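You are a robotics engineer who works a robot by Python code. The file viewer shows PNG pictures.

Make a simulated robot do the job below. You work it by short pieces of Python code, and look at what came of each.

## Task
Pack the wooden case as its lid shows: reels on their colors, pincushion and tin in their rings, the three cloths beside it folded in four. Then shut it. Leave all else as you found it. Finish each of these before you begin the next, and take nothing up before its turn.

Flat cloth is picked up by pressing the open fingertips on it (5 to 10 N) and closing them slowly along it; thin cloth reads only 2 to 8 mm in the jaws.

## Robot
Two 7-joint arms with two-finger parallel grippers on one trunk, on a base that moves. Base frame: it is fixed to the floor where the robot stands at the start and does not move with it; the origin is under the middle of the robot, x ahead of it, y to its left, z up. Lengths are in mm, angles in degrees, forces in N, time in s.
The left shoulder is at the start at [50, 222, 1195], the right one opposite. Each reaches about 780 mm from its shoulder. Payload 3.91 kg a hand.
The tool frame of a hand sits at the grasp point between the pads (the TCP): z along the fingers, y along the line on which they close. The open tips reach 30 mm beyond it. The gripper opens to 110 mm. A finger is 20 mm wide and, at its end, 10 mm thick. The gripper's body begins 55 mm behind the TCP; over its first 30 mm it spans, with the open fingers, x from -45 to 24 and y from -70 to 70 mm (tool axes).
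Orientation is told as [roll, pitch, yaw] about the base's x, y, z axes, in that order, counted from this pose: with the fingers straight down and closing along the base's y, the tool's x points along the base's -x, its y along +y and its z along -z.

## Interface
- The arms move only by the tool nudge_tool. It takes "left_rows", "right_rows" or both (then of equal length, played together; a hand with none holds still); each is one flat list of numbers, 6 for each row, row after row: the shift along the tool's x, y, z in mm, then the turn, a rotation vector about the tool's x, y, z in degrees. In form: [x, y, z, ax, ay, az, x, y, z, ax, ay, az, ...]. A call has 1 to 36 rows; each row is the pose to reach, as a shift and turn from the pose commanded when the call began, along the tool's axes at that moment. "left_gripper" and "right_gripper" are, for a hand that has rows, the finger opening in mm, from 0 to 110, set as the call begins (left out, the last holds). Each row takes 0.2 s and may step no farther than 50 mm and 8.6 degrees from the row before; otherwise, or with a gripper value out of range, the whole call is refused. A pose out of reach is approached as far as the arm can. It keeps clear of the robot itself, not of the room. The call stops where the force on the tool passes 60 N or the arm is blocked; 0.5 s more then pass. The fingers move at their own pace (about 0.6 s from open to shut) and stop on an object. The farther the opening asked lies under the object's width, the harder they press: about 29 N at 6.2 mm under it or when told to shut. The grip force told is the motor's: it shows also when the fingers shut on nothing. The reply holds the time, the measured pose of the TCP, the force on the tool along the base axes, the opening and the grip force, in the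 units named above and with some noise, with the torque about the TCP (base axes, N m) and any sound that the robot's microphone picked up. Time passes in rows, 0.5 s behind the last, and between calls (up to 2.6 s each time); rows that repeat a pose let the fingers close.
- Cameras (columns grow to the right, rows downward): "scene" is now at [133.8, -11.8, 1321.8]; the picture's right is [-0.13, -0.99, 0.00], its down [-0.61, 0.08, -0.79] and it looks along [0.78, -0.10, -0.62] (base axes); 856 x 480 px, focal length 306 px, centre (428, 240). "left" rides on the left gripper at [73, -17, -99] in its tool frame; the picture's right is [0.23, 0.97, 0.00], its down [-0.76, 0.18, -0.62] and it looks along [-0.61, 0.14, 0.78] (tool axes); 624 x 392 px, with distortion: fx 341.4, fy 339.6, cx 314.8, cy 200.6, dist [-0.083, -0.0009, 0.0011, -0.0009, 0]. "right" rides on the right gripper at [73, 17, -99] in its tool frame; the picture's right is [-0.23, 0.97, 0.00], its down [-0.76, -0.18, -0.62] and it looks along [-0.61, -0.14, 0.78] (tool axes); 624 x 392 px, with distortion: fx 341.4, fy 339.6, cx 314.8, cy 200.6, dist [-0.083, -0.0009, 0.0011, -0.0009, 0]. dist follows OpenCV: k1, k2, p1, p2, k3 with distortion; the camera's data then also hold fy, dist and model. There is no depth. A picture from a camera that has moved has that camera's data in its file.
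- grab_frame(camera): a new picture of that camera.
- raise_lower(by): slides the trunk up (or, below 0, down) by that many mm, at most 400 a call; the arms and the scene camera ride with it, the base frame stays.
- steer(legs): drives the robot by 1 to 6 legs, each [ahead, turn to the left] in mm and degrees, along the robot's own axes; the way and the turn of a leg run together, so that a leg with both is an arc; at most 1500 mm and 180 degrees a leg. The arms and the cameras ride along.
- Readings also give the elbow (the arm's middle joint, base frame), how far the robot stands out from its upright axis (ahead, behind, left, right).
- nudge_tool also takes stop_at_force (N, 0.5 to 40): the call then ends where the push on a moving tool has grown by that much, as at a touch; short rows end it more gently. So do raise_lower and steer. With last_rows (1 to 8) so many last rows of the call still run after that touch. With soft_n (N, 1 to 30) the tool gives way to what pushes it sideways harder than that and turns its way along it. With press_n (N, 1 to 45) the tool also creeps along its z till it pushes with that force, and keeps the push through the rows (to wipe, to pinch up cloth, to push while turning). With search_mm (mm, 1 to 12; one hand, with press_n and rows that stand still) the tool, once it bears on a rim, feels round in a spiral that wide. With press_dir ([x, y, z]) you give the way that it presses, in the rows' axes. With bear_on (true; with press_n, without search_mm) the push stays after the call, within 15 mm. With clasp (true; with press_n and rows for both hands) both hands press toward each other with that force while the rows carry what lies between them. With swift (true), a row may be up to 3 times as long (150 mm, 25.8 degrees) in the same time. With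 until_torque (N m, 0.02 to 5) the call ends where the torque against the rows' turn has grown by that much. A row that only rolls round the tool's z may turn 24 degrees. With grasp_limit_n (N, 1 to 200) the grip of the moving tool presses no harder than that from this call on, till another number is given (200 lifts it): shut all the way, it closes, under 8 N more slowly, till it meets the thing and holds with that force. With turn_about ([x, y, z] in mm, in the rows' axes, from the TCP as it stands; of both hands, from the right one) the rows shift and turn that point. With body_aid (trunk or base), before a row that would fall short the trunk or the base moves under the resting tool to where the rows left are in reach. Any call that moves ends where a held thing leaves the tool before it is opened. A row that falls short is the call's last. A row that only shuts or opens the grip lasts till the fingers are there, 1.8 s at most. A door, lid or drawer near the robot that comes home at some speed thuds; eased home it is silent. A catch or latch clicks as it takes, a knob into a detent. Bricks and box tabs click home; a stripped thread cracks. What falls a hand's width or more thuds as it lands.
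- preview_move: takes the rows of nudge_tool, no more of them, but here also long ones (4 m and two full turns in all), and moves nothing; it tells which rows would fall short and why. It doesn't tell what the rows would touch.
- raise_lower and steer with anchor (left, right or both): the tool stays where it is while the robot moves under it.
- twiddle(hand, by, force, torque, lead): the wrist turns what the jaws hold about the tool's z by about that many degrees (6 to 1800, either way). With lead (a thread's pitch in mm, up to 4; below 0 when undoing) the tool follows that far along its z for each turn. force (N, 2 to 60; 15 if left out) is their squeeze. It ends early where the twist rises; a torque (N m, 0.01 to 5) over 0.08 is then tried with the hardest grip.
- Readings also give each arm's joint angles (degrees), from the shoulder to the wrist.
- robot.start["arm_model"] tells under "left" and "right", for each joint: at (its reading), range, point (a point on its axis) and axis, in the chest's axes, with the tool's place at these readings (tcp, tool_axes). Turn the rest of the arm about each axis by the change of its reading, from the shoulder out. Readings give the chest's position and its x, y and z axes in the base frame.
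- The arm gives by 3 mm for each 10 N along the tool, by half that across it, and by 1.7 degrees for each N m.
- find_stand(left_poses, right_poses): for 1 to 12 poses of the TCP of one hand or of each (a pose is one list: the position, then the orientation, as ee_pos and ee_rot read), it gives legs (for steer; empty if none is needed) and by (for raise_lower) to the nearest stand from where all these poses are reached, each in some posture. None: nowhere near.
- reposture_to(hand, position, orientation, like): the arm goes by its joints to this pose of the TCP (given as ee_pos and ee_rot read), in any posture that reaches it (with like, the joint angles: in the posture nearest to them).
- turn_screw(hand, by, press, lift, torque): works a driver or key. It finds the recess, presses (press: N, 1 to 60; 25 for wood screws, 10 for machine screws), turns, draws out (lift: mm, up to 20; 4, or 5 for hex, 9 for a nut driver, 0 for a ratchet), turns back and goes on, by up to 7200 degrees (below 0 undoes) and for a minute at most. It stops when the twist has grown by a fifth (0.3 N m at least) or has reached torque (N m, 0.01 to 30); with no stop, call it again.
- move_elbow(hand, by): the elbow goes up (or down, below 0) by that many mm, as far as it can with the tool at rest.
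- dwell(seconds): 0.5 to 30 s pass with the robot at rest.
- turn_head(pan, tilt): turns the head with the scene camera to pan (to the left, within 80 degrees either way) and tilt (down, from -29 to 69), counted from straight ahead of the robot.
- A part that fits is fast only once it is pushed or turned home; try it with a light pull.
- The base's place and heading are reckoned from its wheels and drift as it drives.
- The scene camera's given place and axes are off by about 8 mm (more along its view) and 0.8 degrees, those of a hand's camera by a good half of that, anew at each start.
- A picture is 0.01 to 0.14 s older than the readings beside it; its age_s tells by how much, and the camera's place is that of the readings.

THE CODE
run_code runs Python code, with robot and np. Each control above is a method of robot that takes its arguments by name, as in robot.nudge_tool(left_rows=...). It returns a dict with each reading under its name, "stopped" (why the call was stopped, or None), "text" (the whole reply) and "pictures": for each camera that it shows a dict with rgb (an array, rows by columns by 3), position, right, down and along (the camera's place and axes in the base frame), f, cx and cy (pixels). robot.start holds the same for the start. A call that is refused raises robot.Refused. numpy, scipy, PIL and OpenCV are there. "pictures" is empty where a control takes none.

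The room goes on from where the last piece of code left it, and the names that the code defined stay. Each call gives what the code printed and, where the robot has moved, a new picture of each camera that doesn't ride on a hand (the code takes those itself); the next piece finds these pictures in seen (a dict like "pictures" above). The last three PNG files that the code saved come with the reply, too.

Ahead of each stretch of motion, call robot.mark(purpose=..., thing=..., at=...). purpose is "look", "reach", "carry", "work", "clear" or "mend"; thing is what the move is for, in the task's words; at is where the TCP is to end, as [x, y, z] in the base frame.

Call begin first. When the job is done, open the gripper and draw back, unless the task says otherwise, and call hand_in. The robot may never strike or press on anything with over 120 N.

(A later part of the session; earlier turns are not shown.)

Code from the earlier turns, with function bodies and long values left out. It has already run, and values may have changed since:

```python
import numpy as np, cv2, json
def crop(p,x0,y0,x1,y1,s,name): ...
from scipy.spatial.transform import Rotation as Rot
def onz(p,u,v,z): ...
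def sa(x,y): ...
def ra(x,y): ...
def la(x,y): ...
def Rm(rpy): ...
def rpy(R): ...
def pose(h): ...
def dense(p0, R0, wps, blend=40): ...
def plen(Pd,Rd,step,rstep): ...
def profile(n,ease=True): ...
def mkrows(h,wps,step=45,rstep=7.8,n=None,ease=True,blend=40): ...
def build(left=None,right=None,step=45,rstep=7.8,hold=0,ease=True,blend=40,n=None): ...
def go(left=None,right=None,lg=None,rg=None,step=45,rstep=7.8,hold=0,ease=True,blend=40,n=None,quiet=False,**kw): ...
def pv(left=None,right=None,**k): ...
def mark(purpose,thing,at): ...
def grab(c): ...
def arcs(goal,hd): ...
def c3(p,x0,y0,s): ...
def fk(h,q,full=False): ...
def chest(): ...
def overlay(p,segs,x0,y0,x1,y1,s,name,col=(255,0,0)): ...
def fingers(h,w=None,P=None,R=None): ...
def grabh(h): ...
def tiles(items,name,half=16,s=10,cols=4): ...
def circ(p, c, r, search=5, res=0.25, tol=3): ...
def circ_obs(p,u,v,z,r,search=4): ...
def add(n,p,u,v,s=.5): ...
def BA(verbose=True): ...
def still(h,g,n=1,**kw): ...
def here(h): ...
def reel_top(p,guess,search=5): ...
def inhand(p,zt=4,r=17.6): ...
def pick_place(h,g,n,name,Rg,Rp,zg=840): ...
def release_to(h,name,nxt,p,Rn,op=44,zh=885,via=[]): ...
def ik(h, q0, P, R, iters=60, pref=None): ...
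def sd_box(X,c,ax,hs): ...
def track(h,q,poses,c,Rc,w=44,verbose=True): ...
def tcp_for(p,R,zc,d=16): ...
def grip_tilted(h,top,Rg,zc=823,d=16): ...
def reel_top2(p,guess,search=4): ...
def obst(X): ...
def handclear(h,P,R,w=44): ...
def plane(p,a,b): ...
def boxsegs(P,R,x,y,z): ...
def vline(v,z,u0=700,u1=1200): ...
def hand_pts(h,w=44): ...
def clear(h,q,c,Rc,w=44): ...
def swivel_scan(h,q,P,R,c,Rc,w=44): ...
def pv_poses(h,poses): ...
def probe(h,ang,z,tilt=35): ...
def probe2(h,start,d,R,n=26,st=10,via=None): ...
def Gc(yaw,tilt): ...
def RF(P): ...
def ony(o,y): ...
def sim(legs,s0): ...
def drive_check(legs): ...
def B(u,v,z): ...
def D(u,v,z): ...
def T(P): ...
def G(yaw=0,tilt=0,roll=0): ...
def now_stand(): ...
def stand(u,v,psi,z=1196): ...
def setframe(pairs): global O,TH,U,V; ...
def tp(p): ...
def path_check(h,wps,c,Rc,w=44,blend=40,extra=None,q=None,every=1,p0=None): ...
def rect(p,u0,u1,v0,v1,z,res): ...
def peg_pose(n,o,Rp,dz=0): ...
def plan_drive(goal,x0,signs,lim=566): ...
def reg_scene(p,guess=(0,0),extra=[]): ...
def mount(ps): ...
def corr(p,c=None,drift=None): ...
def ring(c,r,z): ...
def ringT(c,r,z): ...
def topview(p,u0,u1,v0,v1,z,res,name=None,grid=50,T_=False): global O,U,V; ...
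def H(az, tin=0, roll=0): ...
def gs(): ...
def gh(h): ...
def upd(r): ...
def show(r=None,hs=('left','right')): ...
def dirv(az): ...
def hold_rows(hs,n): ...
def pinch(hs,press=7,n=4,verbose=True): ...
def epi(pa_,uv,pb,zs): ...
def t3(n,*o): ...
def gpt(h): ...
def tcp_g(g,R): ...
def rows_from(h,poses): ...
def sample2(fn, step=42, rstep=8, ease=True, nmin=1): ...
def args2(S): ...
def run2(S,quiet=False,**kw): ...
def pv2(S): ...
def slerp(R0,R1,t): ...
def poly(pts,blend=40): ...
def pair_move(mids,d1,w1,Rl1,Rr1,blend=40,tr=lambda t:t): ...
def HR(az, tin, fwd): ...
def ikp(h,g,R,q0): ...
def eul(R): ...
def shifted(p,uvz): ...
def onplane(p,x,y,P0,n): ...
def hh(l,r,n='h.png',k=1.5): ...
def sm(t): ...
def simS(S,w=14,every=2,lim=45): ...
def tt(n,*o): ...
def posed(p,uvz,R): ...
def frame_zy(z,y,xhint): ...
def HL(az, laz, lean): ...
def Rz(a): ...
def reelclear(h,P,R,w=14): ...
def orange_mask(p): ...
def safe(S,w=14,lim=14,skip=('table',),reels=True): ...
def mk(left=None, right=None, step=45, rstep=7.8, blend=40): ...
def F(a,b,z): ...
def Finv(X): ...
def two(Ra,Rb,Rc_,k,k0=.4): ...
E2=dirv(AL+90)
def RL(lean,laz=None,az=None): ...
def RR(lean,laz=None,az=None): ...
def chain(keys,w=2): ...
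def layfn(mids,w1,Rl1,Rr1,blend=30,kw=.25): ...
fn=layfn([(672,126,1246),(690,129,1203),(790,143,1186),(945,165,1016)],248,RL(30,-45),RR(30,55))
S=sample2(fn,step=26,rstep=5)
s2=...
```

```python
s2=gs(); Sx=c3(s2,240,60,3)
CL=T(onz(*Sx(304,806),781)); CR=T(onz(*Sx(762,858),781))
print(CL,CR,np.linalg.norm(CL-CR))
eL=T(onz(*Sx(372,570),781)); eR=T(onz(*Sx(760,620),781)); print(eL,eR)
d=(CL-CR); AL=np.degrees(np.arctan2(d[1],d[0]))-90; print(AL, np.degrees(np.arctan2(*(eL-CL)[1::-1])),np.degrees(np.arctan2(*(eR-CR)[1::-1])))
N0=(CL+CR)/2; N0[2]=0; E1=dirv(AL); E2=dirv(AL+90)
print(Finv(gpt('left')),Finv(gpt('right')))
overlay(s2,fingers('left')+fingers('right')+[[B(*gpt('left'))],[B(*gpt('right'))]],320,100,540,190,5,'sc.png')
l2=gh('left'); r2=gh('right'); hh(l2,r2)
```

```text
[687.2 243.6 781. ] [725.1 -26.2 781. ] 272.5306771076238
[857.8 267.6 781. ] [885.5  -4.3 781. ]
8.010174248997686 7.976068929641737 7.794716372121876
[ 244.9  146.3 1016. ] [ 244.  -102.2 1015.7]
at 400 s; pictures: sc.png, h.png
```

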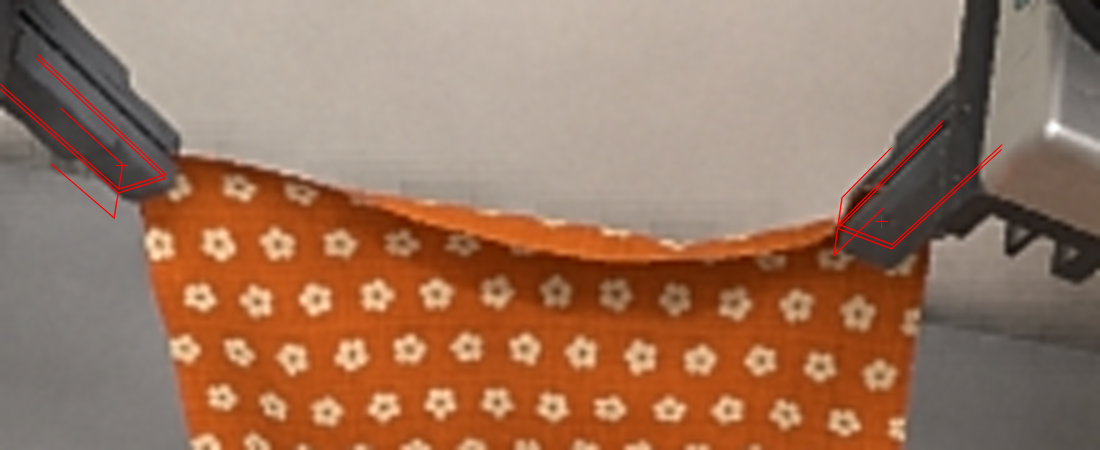

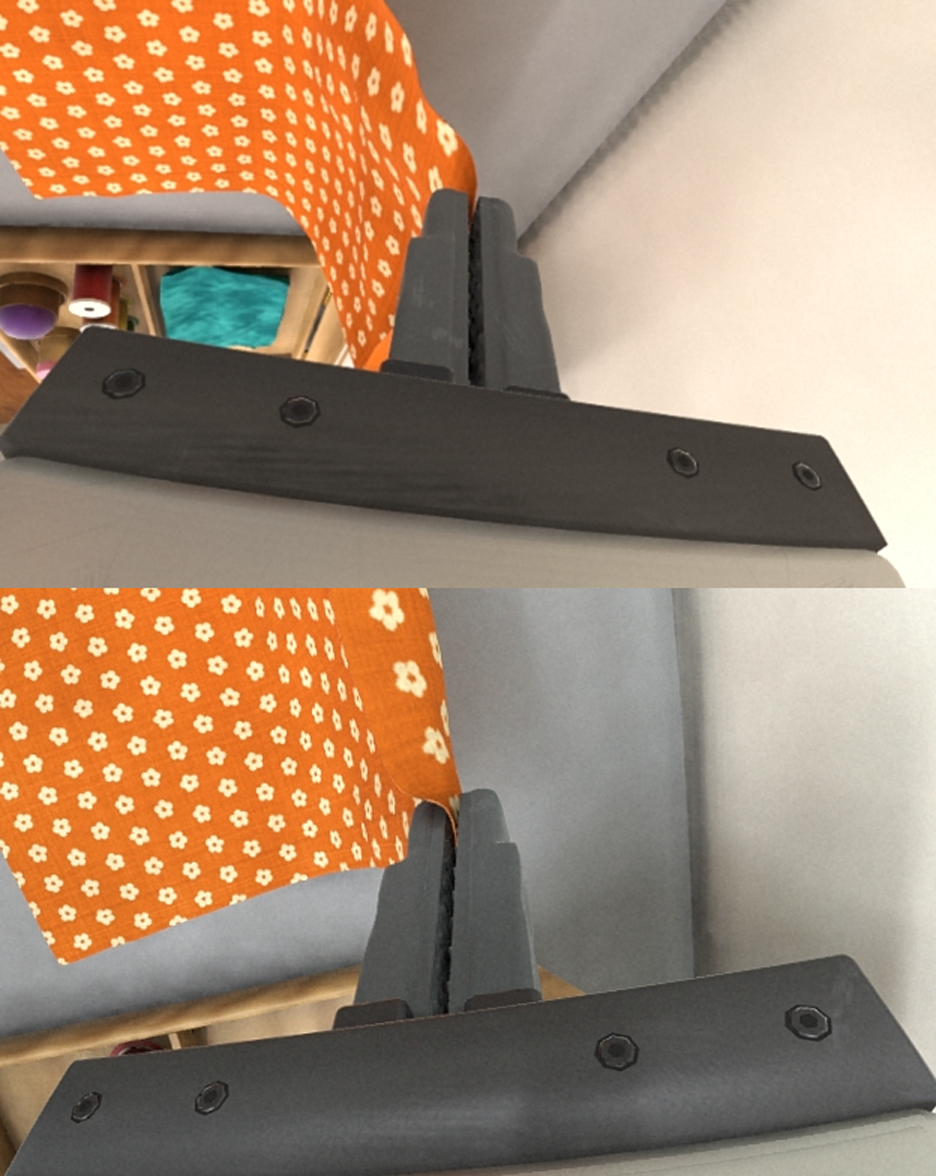

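```python
def foldfn(path,fl,fr,Rl1,Rr1,blend=30,kb=.35,kr0=.15):
    # path: (a,z) of the mid; fl, fr: final (a,b) of the left and right grip points
    gl,gr=Finv(gpt('left')),Finv(gpt('right')); m0=(gl+gr)/2
    m=poly([np.array([m0[0],0,m0[2]])]+[np.array([a,0,z],float) for a,z in path],blend); aend=path[-1][0]
    Rl0,Rr0=pose('left')[1],pose('right')[1]
    def fn(t):
        p=m(t); k=sm(t/kb); kr=sm((t-kr0)/(1-kr0)); out={}
        for h,g0,f_,R0,R1 in(('left',gl,fl,Rl0,Rl1),('right',gr,fr,Rr0,Rr1)):
            R=slerp(R0,R1,kr); a=p[0]+(g0[0]-m0[0])*(1-k)+(f_[0]-aend)*sm(t); b=g0[1]+(f_[1]-g0[1])*k
            out[h]=(tcp_g(F(a,b,p[2]+(g0[2]-m0[2])*(1-k)),R),R)
        return out
    return fn
RlE=HL(AL+52,AL-38,34); RrE=HL(AL+122,AL+36,34)
fn=foldfn([(205,990),(118,915),(52,845),(15,804)],(6,132),(24,-117),RlE,RrE)
S=sample2(fn,step=22,rstep=5)
simS(S,every=3); 
if safe(S,2,14) and pv2(S):
    mark('work','orange cloth',S['left'][-1][0])
    run2(S)
    s2=gs(); crop(s2,280,160,560,400,4,'sc.png'); l2=gh('left'); r2=gh('right'); hh(l2,r2)
```

```text
left 0 [911, 293, 1027] [97, 80, -103, 110, -86, 54, 134] 0.0 {}
left 3 [861, 275, 989] [93, 85, -107, 122, -98, 48, 142] 0.0 {}
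left 6 [811, 264, 947] [87, 89, -112, 132, -117, 42, 147] 0.0 {}
left 9 [762, 257, 903] [79, 89, -120, 138, -148, 38, 155] 0.0 {}
left 12 [717, 250, 856] [35, 85, -93, 139, -161, 41, 164] 0.38 {}
left 15 [684, 246, 821] [-50, 42, -1, 134, -161, 43, 100] 0.0 {}
right 0 [946, 32, 1027] [108, 6, -122, 79, -63, 36, -44] 0.0 {}
right 3 [899, 14, 989] [113, 8, -132, 93, -72, 24, -32] 0.0 {}
right 6 [854, 4, 947] [115, 4, -141, 104, -111, 14, 3] 0.0 {}
right 9 [811, -1, 903] [102, 12, -135, 112, -141, 30, 10] 0.0 {}
right 12 [770, -7, 856] [91, 13, -136, 115, -160, 40, 10] 0.0 {}
right 15 [738, -12, 821] [66, 27, -118, 116, -161, 50, -17] 0.05 {'case': (13, 124)}
clearance {('left', 'table'): (6, 14), ('right', 'reels'): (14, 14), ('right', 'case'): (13, 15), ('right', 'table'): (6, 15)}
at 400 s; pictures: none, as the robot has not moved
```

```python
for (a1,l1_,n1),(a2,l2_,n2) in [((52,-50,22),(120,35,24)),((55,-65,26),(115,45,24)),((50,-45,16),(120,30,20))]:
    RlE=HL(AL+a1,AL+l1_,n1); RrE=HL(AL+a2,AL+l2_,n2)
    fn=foldfn([(205,990),(118,915),(52,845),(15,804)],(6,132),(24,-117),RlE,RrE)
    S=sample2(fn,step=22,rstep=5)
    simS(S,every=4); safe(S,14,14); pv2(S); print()
```

```text
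left 0 [911, 293, 1027] [97, 80, -103, 110, -86, 54, 134] 0.0 {}
left 4 [845, 270, 976] [91, 86, -108, 125, -101, 47, 143] 0.0 {}
left 8 [780, 260, 919] [84, 87, -115, 133, -121, 43, 141] 0.0 {}
left 12 [720, 250, 858] [73, 83, -124, 136, -150, 41, 148] 0.0 {}
left 15 [688, 245, 823] [49, 80, -110, 134, -161, 42, 154] 0.07 {}
right 0 [947, 32, 1027] [108, 6, -122, 79, -63, 36, -44] 0.0 {}
right 4 [885, 9, 976] [114, 7, -135, 96, -76, 21, -28] 0.0 {}
right 8 [826, 1, 919] [112, 3, -141, 107, -117, 19, 3] 0.0 {}
right 12 [771, -5, 857] [99, 4, -140, 112, -141, 33, 8] 0.0 {}
right 15 [740, -9, 822] [92, 5, -141, 113, -150, 40, 10] 0.0 {'case': (30, 142)}
clearance {('left', 'table'): (6, 15), ('right', 'table'): (8, 15), ('right', 'case'): (30, 15), ('right', 'reels'): (21, 15)}
16 rows: every row is in reach

left 0 [911, 293, 1027] [97, 80, -103, 110, -86, 54, 134] 0.0 {}
left 4 [845, 270, 976] [91, 86, -108, 124, -100, 46, 142] 0.0 {}
left 8 [781, 261, 919] [84, 89, -116, 132, -115, 39, 137] 0.0 {}
left 12 [721, 252, 857] [74, 86, -124, 133, -139, 31, 140] 0.0 {}
left 15 [689, 248, 822] [65, 82, -126, 131, -160, 28, 154] 0.0 {}
right 0 [947, 32, 1027] [108, 6, -122, 79, -63, 36, -44] 0.0 {}
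right 4 [885, 9, 976] [113, 7, -135, 96, -75, 21, -29] 0.0 {}
right 8 [827, 1, 919] [112, 4, -142, 106, -113, 16, 2] 0.0 {}
right 12 [772, -6, 857] [98, 7, -139, 111, -137, 29, 6] 0.0 {}
right 15 [741, -10, 822] [90, 9, -139, 112, -147, 35, 9] 0.0 {'case': (29, 142)}
clearance {('left', 'table'): (7, 15), ('right', 'table'): (7, 15), ('right', 'reels'): (18, 15), ('right', 'case'): (29, 15)}
16 rows: every row is in reach

left 0 [911, 293, 1027] [97, 80, -103, 110, -86, 54, 134] 0.0 {}
left 4 [845, 270, 975] [92, 85, -108, 124, -101, 48, 143] 0.0 {}
left 8 [781, 259, 920] [85, 85, -115, 133, -119, 47, 140] 0.0 {}
left 12 [721, 249, 858] [75, 79, -123, 136, -143, 48, 145] 0.0 {}
left 15 [689, 244, 823] [67, 74, -126, 135, -158, 49, 153] 0.0 {}
right 0 [947, 32, 1027] [108, 6, -122, 79, -63, 36, -44] 0.0 {}
right 4 [885, 9, 975] [114, 7, -135, 96, -75, 21, -29] 0.0 {}
right 8 [827, 2, 919] [114, -1, -143, 106, -109, 17, -1] 0.0 {}
right 12 [772, -4, 858] [103, -1, -142, 110, -132, 31, 6] 0.0 {}
right 15 [741, -8, 823] [95, -1, -143, 111, -141, 38, 10] 0.0 {'case': (36, 148)}
clearance {('left', 'table'): (10, 15), ('right', 'table'): (9, 15), ('right', 'case'): (36, 15), ('right', 'reels'): (26, 15)}
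16 rows: every row is in reach
at 400 s; pictures: scene
```

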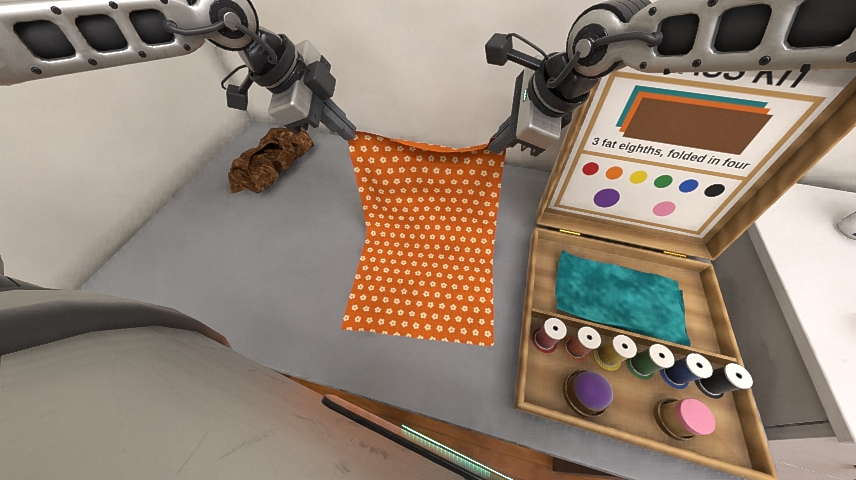

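```python
RlE=HL(AL+50,AL-48,17); RrE=HL(AL+120,AL+35,21)
fn0=foldfn([(205,990),(120,917),(56,846),(20,803)],(12,132),(28,-117),RlE,RrE)
def fn(t):
    o=fn0(t); k=sm((t-.8)/.2)*4
    return {'left':(o['left'][0]-D(*E2)*k,o['left'][1]),'right':(o['right'][0]+D(*E2)*k,o['right'][1])}
S=sample2(fn,step=20,rstep=5)
if safe(S,14,18) and pv2(S):
    mark('work','orange cloth',S['left'][-1][0])
    run2(S)
    s2=gs(); crop(s2,280,160,560,400,4,'sc.png'); l2=gh('left'); r2=gh('right'); hh(l2,r2)
```

```text
clearance {('left', 'table'): (9, 17), ('right', 'table'): (8, 17), ('right', 'reels'): (24, 17), ('right', 'case'): (33, 17)}
18 rows: every row is in reach
left uvz [695.7 240.3 821.3] F [1.7 2.1 0. ] w 1.6 g 14.9 elb [ 611.  512. 1162.] q [60, 75, -117, 134, -156, 48, 150]
right uvz [746.2  -4.4 820.7] F [ 1.7 -1.3  1. ] w 1.6 g 14.4 elb [ 720. -287. 1163.] q [82, 13, -128, 110, -140, 48, -13]
t 404.1 chest z 1218.1
at 404 s; pictures: scene, sc.png, h.png
```

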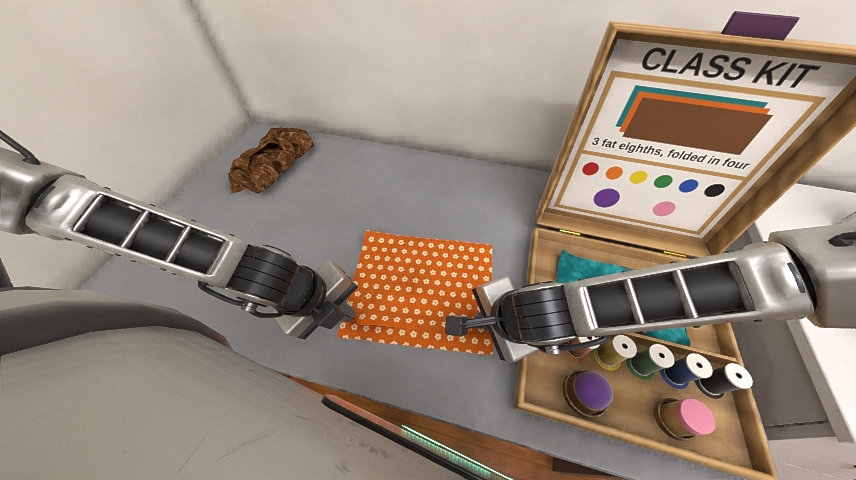

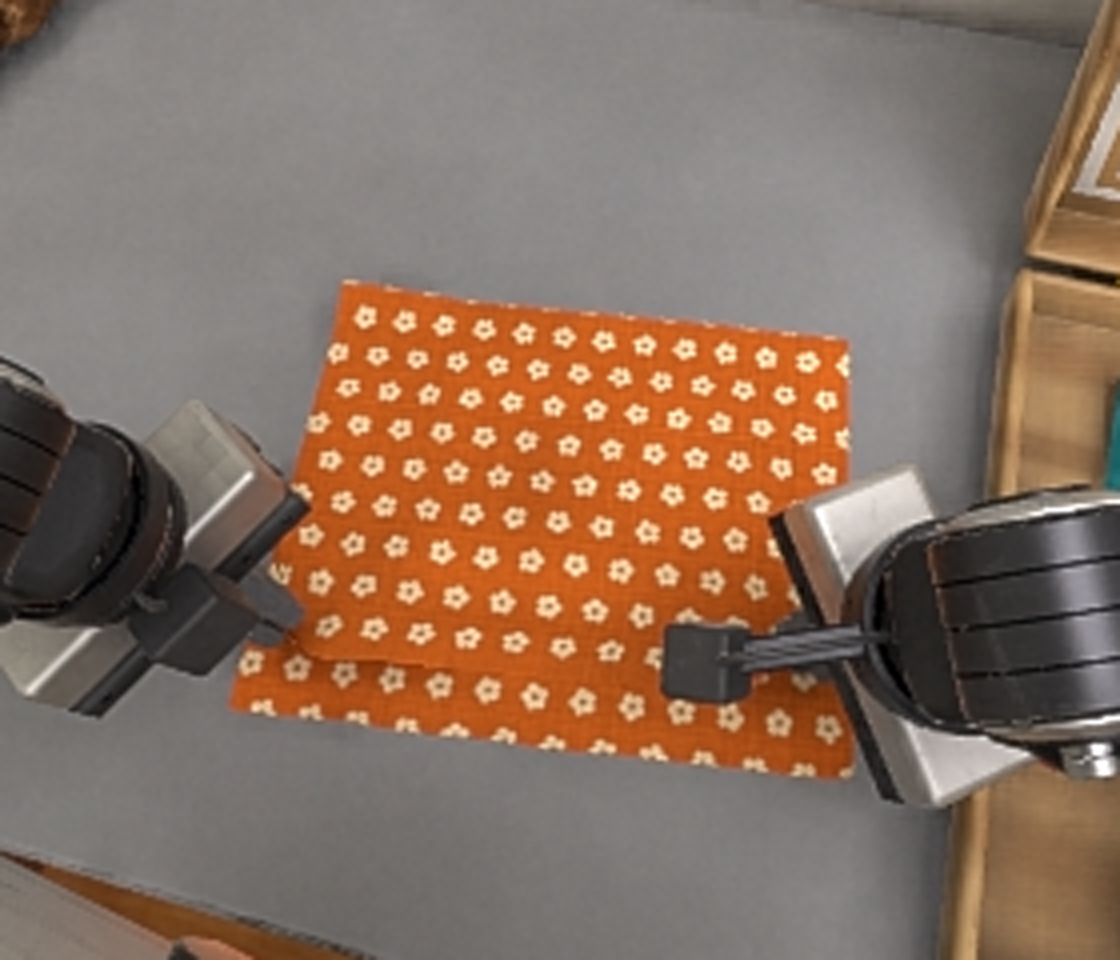

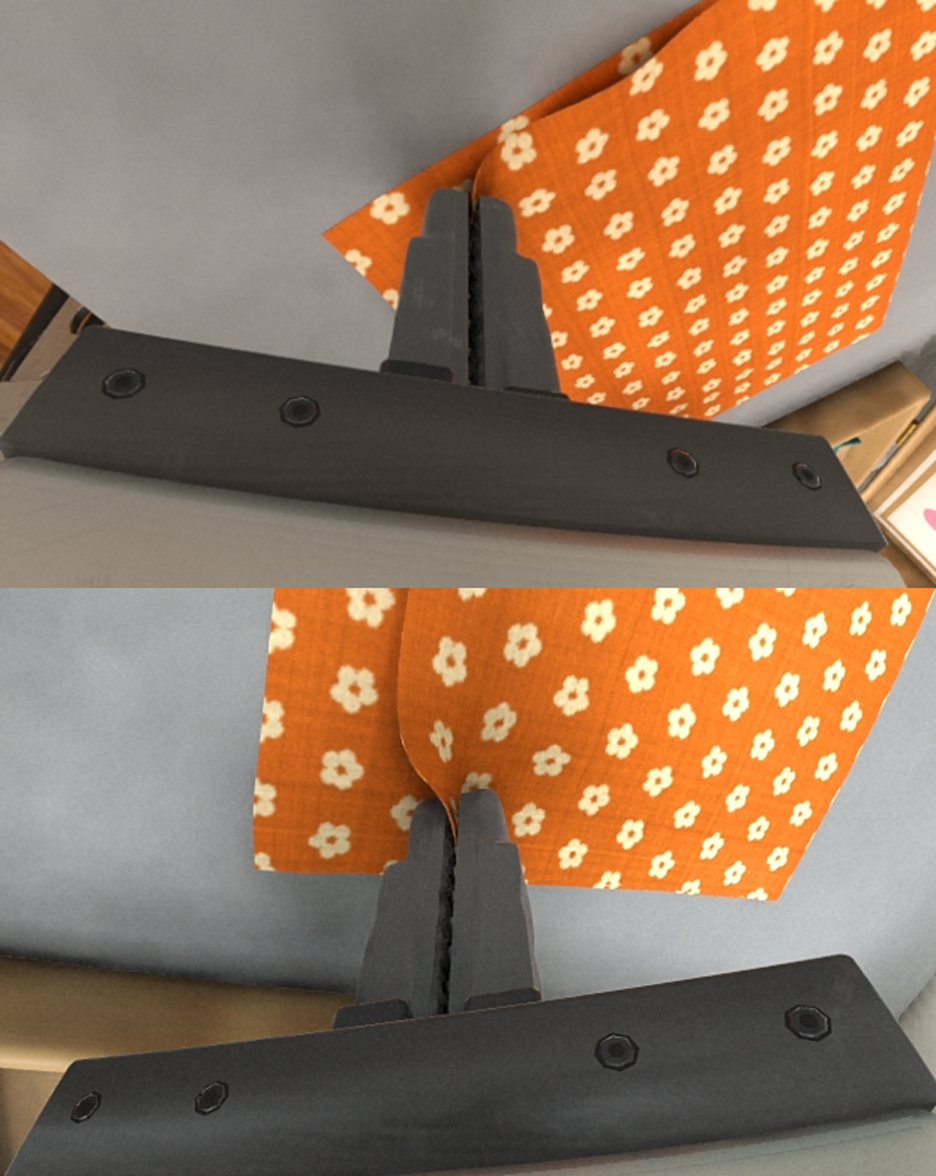

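```python
s2=gs(); Sx=c3(s2,280,160,4)
for n,xy,z in(('CL',(229,708),781),('CR',(853,778),781),('FL',(343,281),786),('FR',(850,340),786),('topedge',(420,663),784),('topedge',(560,674),784)):
    print(n,Finv(T(onz(*Sx(*xy),z))).round(1))
l2=gh('left'); r2=gh('right')
Lx=lambda x,y:(l2,(x+.5)/1.5-.5,(y+.5)/1.5-.5); Rx=lambda x,y:(r2,(x+.5)/1.5-.5,(y-588+.5)/1.5-.5)
for n,o,z in(('CL',Lx(323,232),781),('CR',Rx(254,868),781),('FR',Rx(777,900),786),('FRl',Lx(884,330),786),('top',Rx(406,595),784),('low',Rx(272,595),781)):
    print(n,Finv(T(onz(*o,z))).round(1))
print(Finv(gpt('left')),Finv(gpt('right')))
```

```text
CL [-15.6 139.3 781. ]
CR [ -14.7 -134.8  781. ]
FL [221.2 143.2 786. ]
FR [ 212.7 -134.7  786. ]
topedge [ 13.1  58.8 784. ]
topedge [ 15.2  -4.5 784. ]
CL [-24.3 144.1 781. ]
CR [ -24.  -140.9  781. ]
FR [ 204.6 -136.2  786. ]
FRl [ 196.1 -110.9  786. ]
top [  4.1 -60.9 784. ]
low [-26.3 -68.6 781. ]
[ 11.9 127.5 802.2] [  29.9 -113.5  802.1]
at 404 s; pictures: none, as the robot has not moved
```

```python
N0=N0-15*E1
print(Finv(gpt('left')),Finv(gpt('right')))
fn=foldfn([(72,872),(124,933),(168,978)],(159,133),(177,-116),HL(AL+80,AL-58,26),HL(AL+98,AL+50,26),kb=.3,kr0=0)
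S=sample2(fn,step=26,rstep=5)
simS(S,every=3)
if safe(S,2,18) and pv2(S):
    mark('mend','orange cloth',S['left'][-1][0])
    run2(S)
    s2=gs(); crop(s2,280,120,560,400,3.5,'sc.png'); l2=gh('left'); r2=gh('right'); hh(l2,r2)
```

```text
[ 26.9 127.5 802.2] [  44.9 -113.5  802.1]
left 0 [702, 242, 833] [62, 76, -116, 135, -153, 49, 148] 0.0 {}
left 3 [739, 253, 892] [72, 85, -111, 137, -131, 48, 139] 0.0 {}
left 6 [776, 260, 942] [79, 89, -104, 135, -112, 50, 138] 0.0 {}
left 9 [818, 266, 989] [85, 88, -98, 129, -98, 54, 137] 0.0 {}
left 10 [825, 267, 996] [86, 87, -98, 128, -97, 55, 137] 0.0 {}
right 0 [751, -4, 832] [83, 13, -128, 111, -137, 47, -13] 0.0 {'case': (43, 155)}
right 3 [779, -3, 891] [92, 16, -123, 113, -124, 45, -16] 0.0 {}
right 6 [824, 2, 942] [97, 18, -118, 107, -106, 42, -23] 0.0 {}
right 9 [871, 8, 989] [99, 18, -112, 98, -91, 44, -32] 0.0 {}
right 10 [878, 9, 996] [100, 18, -111, 97, -89, 45, -34] 0.0 {}
clearance {('left', 'table'): (21, 0), ('right', 'case'): (43, 0), ('right', 'table'): (20, 0), ('right', 'reels'): (30, 0)}
11 rows: every row is in reach
left uvz [825.3 268.3 996.8] F [-0.5  4.  -2.8] w 1.6 g 14.9 elb [ 568.  532. 1212.] q [88, 88, -99, 128, -96, 55, 136]
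right uvz [877.8   9.1 996. ] F [ 1.3 -1.2  0. ] w 1.6 g 14.2 elb [ 715. -308. 1258.] q [100, 18, -111, 97, -89, 46, -34]
t 406.8 chest z 1216.6
at 407 s; pictures: scene, sc.png, h.png
```

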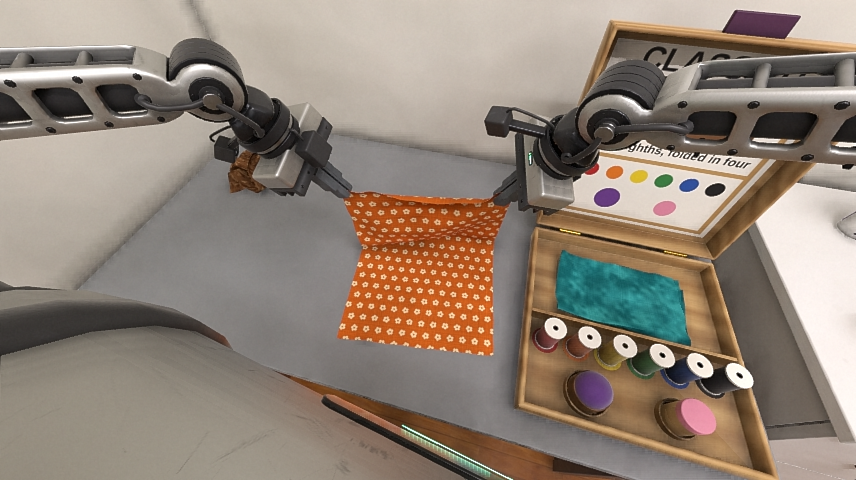

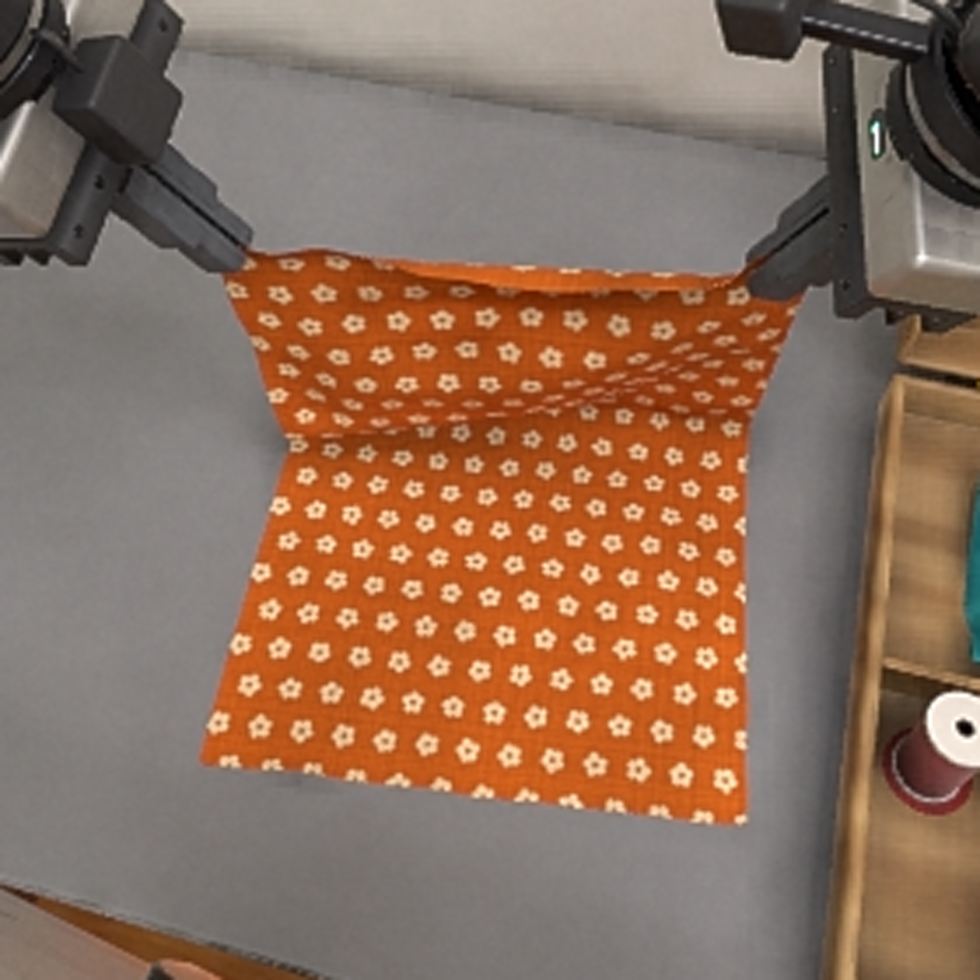

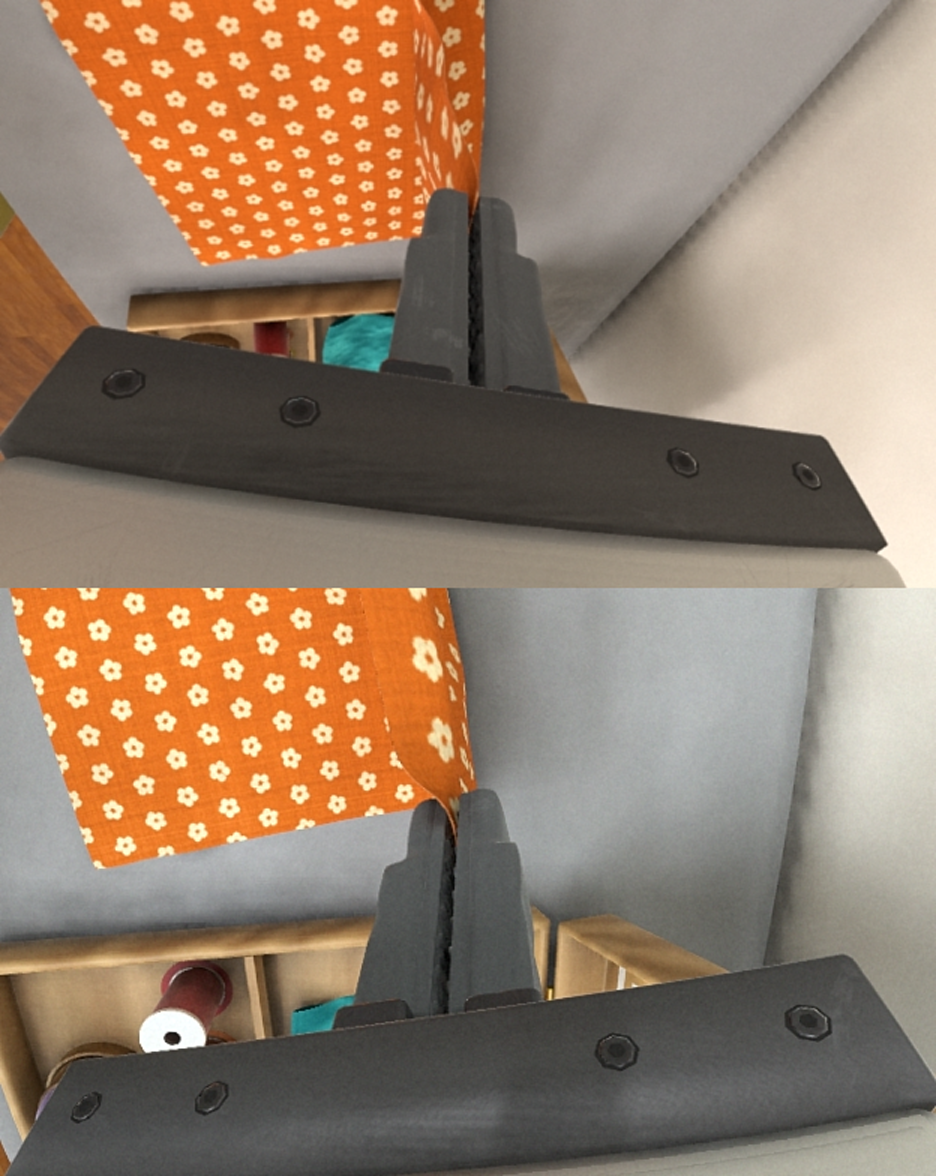

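```python
s2=gs(); crop(s2,340,180,520,290,6,'sc.png'); Sx=c3(s2,280,120,3.5)
for n,xy,z in(('CL',(200,764),781),('CR',(746,825),781),('creaseR',(752,412),785),('L',(290,450),781)):
    print(n,Finv(T(onz(*Sx(*xy),z))).round(1))
l2=gh('left'); r2=gh('right')
overlay(l2,[np.array([B(*F(a,b,781)) for b in(-137,0,137)]) for a in(0,200,220,240)],200,0,450,220,4,'lc.png',(0,0,255))
```

```text
CL [ -3.2 138.2 781. ]
CR [  -2.1 -134.4  781. ]
creaseR [ 247.6 -140.1  785. ]
L [189.8 139.  781. ]
at 407 s; pictures: sc.png, lc.png
```

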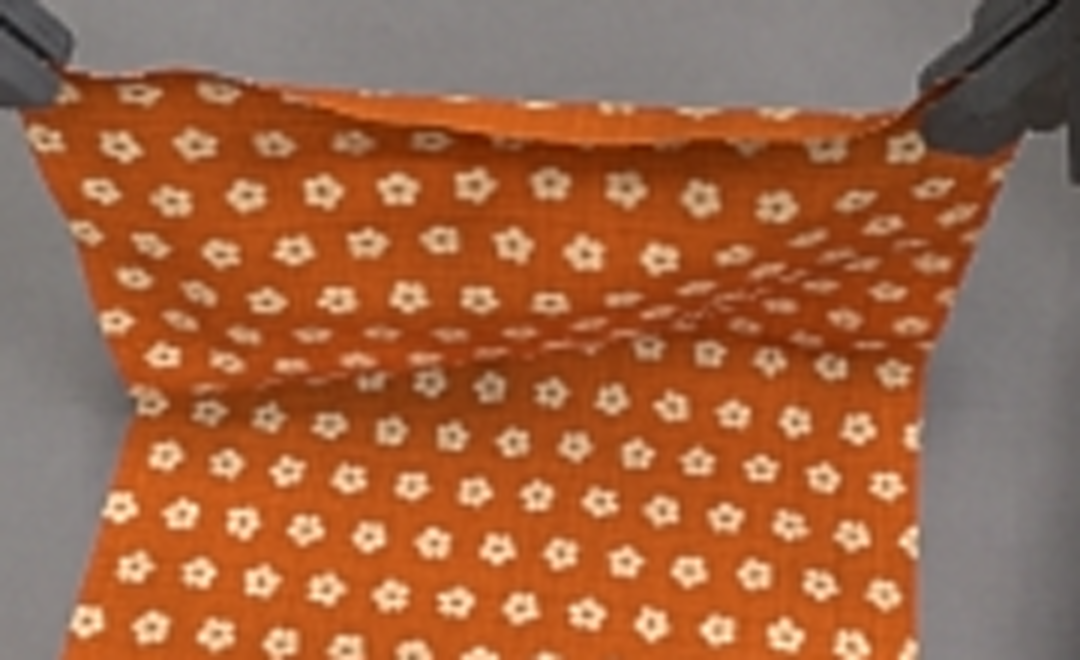

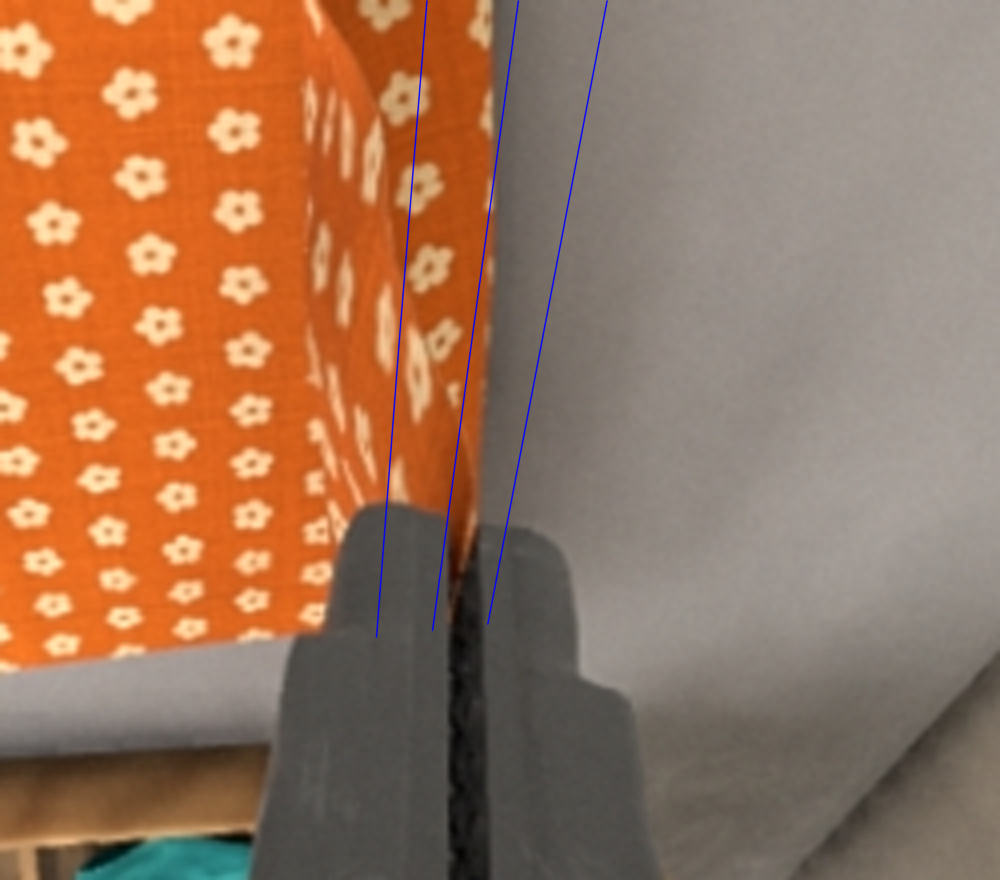

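```python
N0=N0-2.5*E1
def foldfn2(pl,pr,Rl1,Rr1,blend=25,kr0=.2):
    # pl, pr: (a,b,z) waypoints of each grip point (equal counts), passed together
    P={}
    for h,pp in(('left',pl),('right',pr)):
        P[h]=np.array([Finv(gpt(h))]+[np.array(x,float) for x in pp])
    s=np.r_[0,np.cumsum(np.maximum(*[np.linalg.norm(np.diff(P[h],axis=0),axis=1) for h in P]))]
    ss=np.linspace(0,s[-1],400); from scipy.ndimage import gaussian_filter1d as gf
    Q={}
    for h in P:
        X=np.stack([np.interp(ss,s,P[h][:,k]) for k in range(3)],1); pad=150
        Xp=np.vstack([2*X[0]-X[pad:0:-1],X,2*X[-1]-X[-2:-pad-2:-1]]); Q[h]=gf(Xp,blend/3/(ss[1]),axis=0)[pad:-pad]
    R0={h:pose(h)[1] for h in P}; R1={'left':Rl1,'right':Rr1}
    def fn(t):
        o={}
        for h in P:
            R=slerp(R0[h],R1[h],sm((t-kr0)/(1-kr0))); p=[np.interp(t,np.linspace(0,1,400),Q[h][:,k]) for k in range(3)]; o[h]=(tcp_g(F(*p),R),R)
        return o
    return fn
RlE=HL(AL+45,AL-55,12); RrE=HL(AL+120,AL+35,19)
fn=foldfn2([(172,133,1002),(150,133,976),(108,133,941),(44,132,866),(20,130,830),(8,128,804)],[(178,-116,984),(157,-116,959),(118,-116,926),(60,-116,858),(37,-115,826),(26,-113,804)],RlE,RrE,blend=15)
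S=sample2(fn,step=18,rstep=5)
simS(S,every=4)
if safe(S,14,18) and pv2(S):
    mark('work','orange cloth',S['left'][-1][0])
    run2(S)
    s2=gs(); crop(s2,280,160,560,400,4,'sc.png'); l2=gh('left'); r2=gh('right'); hh(l2,r2)
```

```text
left 0 [829, 268, 1006] [89, 87, -98, 128, -94, 57, 136] 0.0 {}
left 4 [793, 263, 977] [86, 91, -102, 134, -102, 53, 139] 0.0 {}
left 8 [745, 254, 927] [79, 89, -109, 139, -117, 51, 137] 0.0 {}
left 12 [702, 245, 872] [71, 81, -116, 140, -136, 53, 137] 0.0 {}
left 16 [676, 237, 824] [63, 74, -120, 136, -150, 52, 144] 0.0 {}
right 0 [877, 9, 998] [100, 18, -111, 97, -89, 46, -34] 0.0 {}
right 4 [837, 3, 961] [98, 19, -116, 106, -100, 42, -23] 0.0 {}
right 8 [792, -2, 914] [95, 18, -121, 112, -115, 43, -16] 0.0 {}
right 12 [751, -6, 865] [90, 14, -127, 115, -129, 47, -13] 0.0 {}
right 16 [726, -6, 823] [83, 11, -130, 113, -138, 49, -9] 0.0 {'case': (37, 149)}
clearance {('left', 'table'): (11, 16), ('right', 'table'): (9, 16), ('right', 'case'): (37, 16), ('right', 'reels'): (34, 16)}
17 rows: every row is in reach
left uvz [675.4 237.2 823.3] F [ 1.5  1.9 -0.9] w 1.6 g 14.7 elb [ 618.  509. 1161.] q [62, 74, -119, 136, -151, 52, 144]
right uvz [725.3  -6.8 823. ] F [-0.1 -1.4 -0.6] w 1.6 g 14.1 elb [ 723. -282. 1168.] q [83, 12, -129, 113, -138, 50, -10]
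t 410.7 chest z 1217.5
at 411 s; pictures: scene, sc.png, h.png
```

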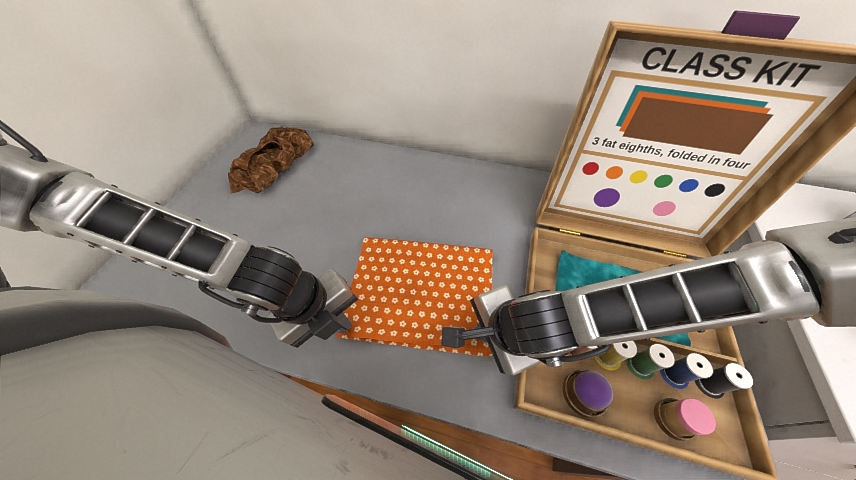

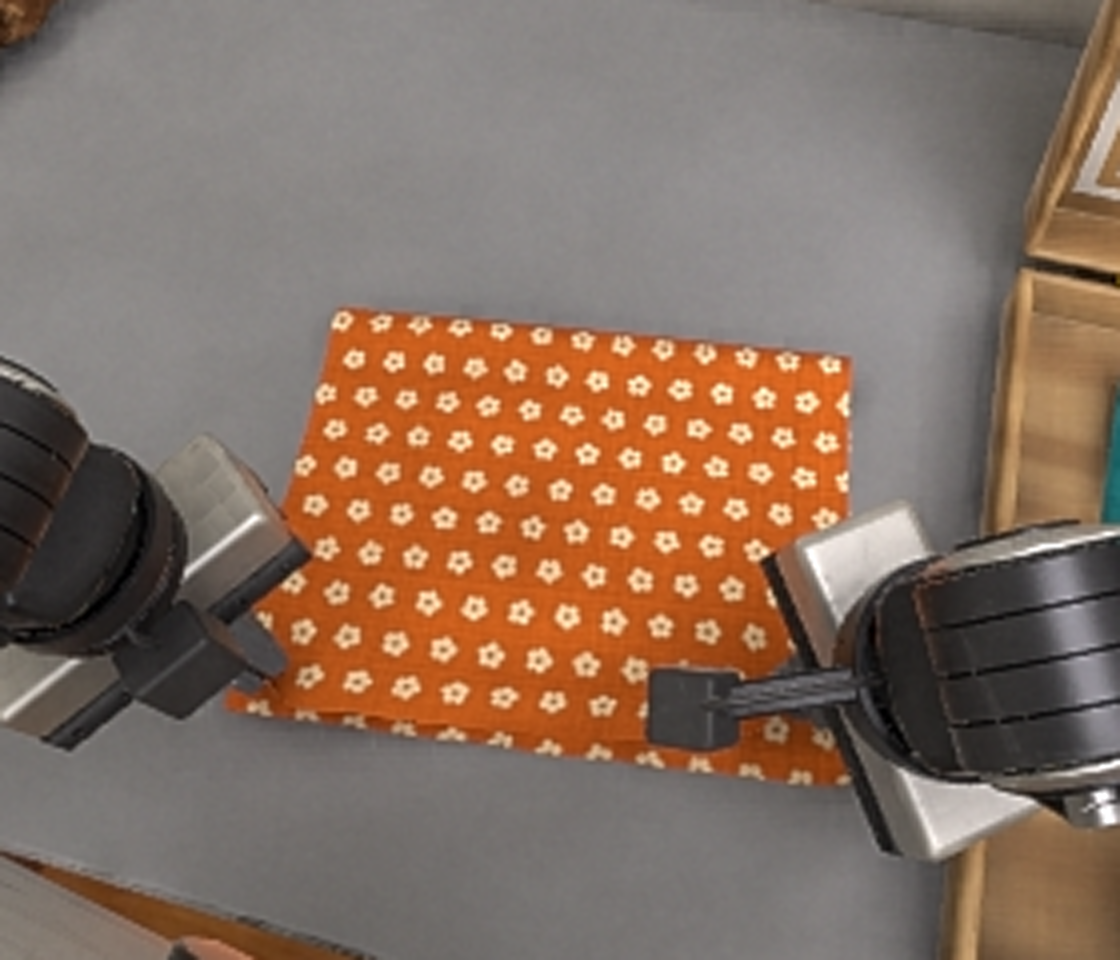

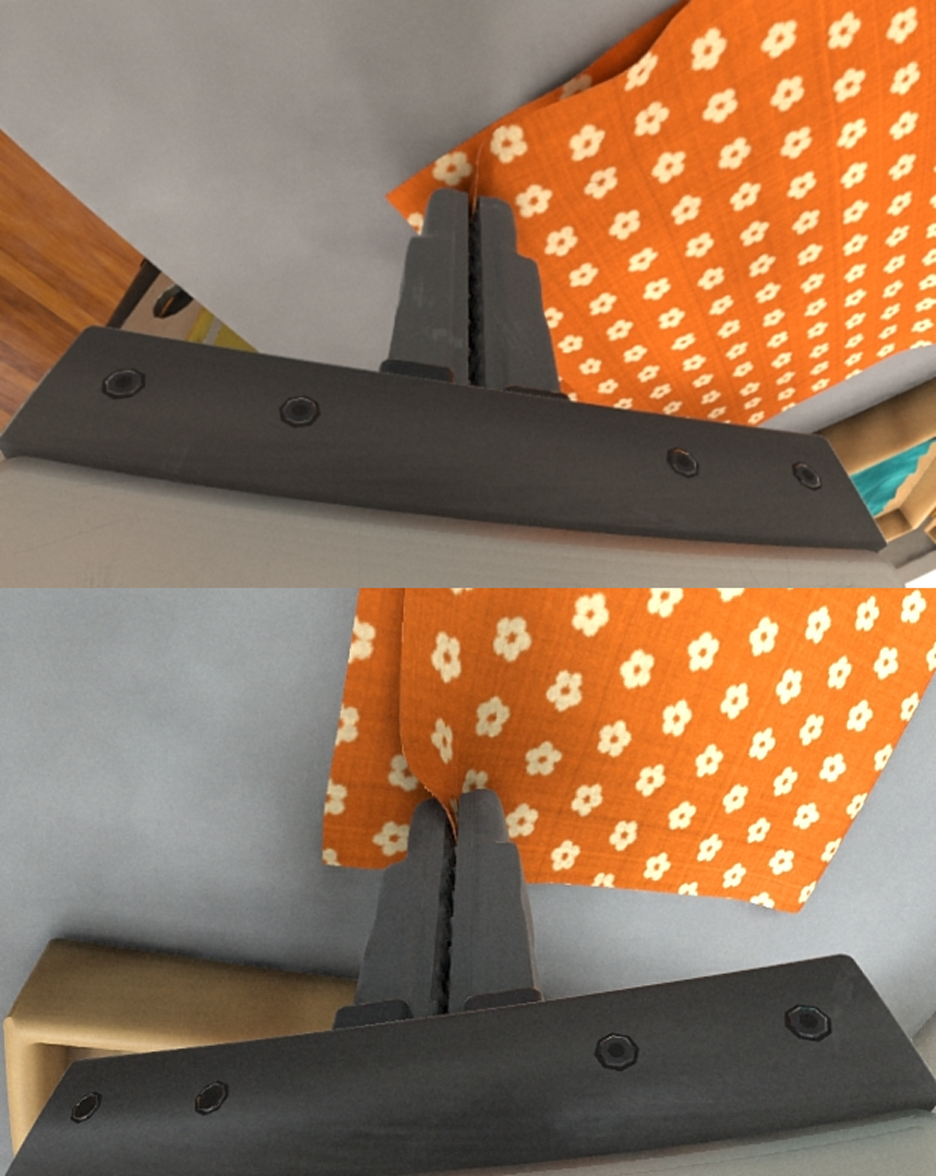

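```python
gl,gr=Finv(gpt('left')),Finv(gpt('right')); print(gl,gr)
Rl,Rr=pose('left')[1],pose('right')[1]
dl=np.array([-.7,.7,0]); dr=np.array([-.8,-.6,0])
def path(g,d,R,R1,end): return [(tcp_g(F(*g),R),R)]*2+[(tcp_g(F(*(g+d*k+[0,0,z])),R),R) for k,z in((4,0),(10,1),(16,4),(21,12),(23,26))]
S={'left':path(gl,dl,Rl,None,None),'right':path(gr,dr,Rr,None,None)}
Rl1=HL(AL+25,AL-55,8); Rr1=HL(AL+85,AL+60,12)
for k in (.15,.35,.58,.8,.94,1):
    for h,g,d,R,R1,e in(('left',gl,dl,Rl,Rl1,(40,160,905)),('right',gr,dr,Rr,Rr1,(15,-120,905))):
        p0=g+d*23+[0,0,26]; p=p0+(np.array(e)-p0)*np.array([k*k,k*k,k]); Rk=slerp(R,R1,k*k*.4+k*.6*min(1,k*1.5)); S[h].append((tcp_g(F(*p),Rk),Rk))
print([round(np.degrees(Rot.from_matrix(a[1].T@b[1]).magnitude()),1) for a,b in zip(S['right'],S['right'][1:])])
simS(S,every=3); ok=safe(S,14,14) and pv2(S); print(ok)
```

```text
[  7.4 128.2 803.7] [  25.7 -113.3  804.1]
[np.float64(0.0), np.float64(0.0), np.float64(0.0), np.float64(0.0), np.float64(0.0), np.float64(0.0), np.float64(1.1), np.float64(4.8), np.float64(10.3), np.float64(11.1), np.float64(6.7), np.float64(3.1)]
left 0 [675, 237, 823] [62, 74, -119, 136, -151, 52, 144] 0.0 {}
left 3 [667, 243, 824] [61, 76, -120, 137, -152, 52, 144] 0.0 {}
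left 6 [657, 251, 849] [63, 82, -120, 141, -151, 53, 140] 0.05 {}
left 9 [673, 258, 893] [71, 88, -115, 141, -134, 59, 121] 0.21 {}
left 12 [704, 272, 925] [79, 89, -109, 141, -118, 65, 100] 0.1 {}
right 0 [725, -7, 823] [83, 12, -129, 113, -138, 50, -10] 0.0 {'case': (37, 149)}
right 3 [718, -14, 824] [83, 13, -130, 115, -140, 50, -9] 0.0 {'case': (33, 150)}
right 6 [709, -23, 849] [86, 16, -129, 121, -139, 52, -9] 0.0 {'case': (33, 174)}
right 9 [713, -20, 893] [91, 18, -122, 124, -123, 55, -2] 0.0 {}
right 12 [719, -14, 925] [92, 20, -115, 122, -108, 58, 6] 0.0 {}
clearance {('left', 'table'): (11, 0), ('right', 'case'): (27, 5), ('right', 'table'): (9, 0), ('right', 'reels'): (34, 0)}
13 rows: left hand would fall short: row 9, 10, 11 (row 9: joint 4 at its end (1 is at the shoulder); short by 13.0 mm and 2.0 degrees; another posture of the arm reaches the last pose; with body_aid the robot looks for a place from which the rows are in reach)
False
at 411 s; pictures: scene
```

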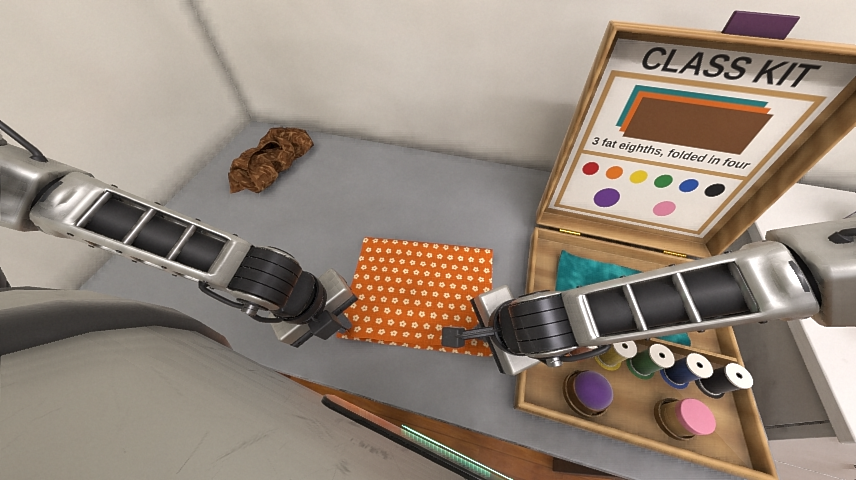

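```python
S={'left':path(gl,dl,Rl,None,None),'right':path(gr,dr,Rr,None,None)}
Rl1=HL(AL+15,AL-80,14); Rr1=HL(AL+75,AL+70,12)
for k in (.1,.25,.42,.6,.76,.89,.97,1):
    for h,g,d,R,R1,e in(('left',gl,dl,Rl,Rl1,(130,140,890)),('right',gr,dr,Rr,Rr1,(15,-120,890))):
        p0=g+d*23+[0,0,26]; p=p0+(np.array(e)-p0)*np.array([k,k*k,1-(1-k)**1.5]); Rk=slerp(R,R1,k); S[h].append((tcp_g(F(*p),Rk),Rk))
print([round(float(np.degrees(Rot.from_matrix(a[1].T@b[1]).magnitude())),1) for a,b in zip(S['right'],S['right'][1:])])
if safe(S,14,14) and pv2(S):
    mark('clear','orange cloth',S['left'][-1][0])
    run2(S,left_gripper=14.,right_gripper=14.)
    s2=gs(); crop(s2,280,160,560,400,4,'sc.png'); l2=gh('left'); r2=gh('right'); hh(l2,r2)
```

```text
[0.0, 0.0, 0.0, 0.0, 0.0, 0.0, 4.7, 7.1, 8.1, 8.5, 7.6, 6.2, 3.8, 1.4]
clearance {('left', 'table'): (11, 0), ('right', 'case'): (27, 5), ('right', 'table'): (9, 0), ('right', 'reels'): (34, 0)}
15 rows: every row is in reach
left uvz [797.  266.9 909.2] F [-0.8  2.7  0.1] w 13.8 g 0.0 elb [ 611.  518. 1198.] q [80, 78, -105, 122, -101, 57, 75]
right uvz [719.3 -15.1 909.7] F [ 0.   0.8 -0.6] w 13.8 g 0.2 elb [ 708. -328. 1187.] q [86, 22, -111, 120, -110, 61, 12]
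t 414.4 chest z 1216.7
at 414 s; pictures: scene, sc.png, h.png
```

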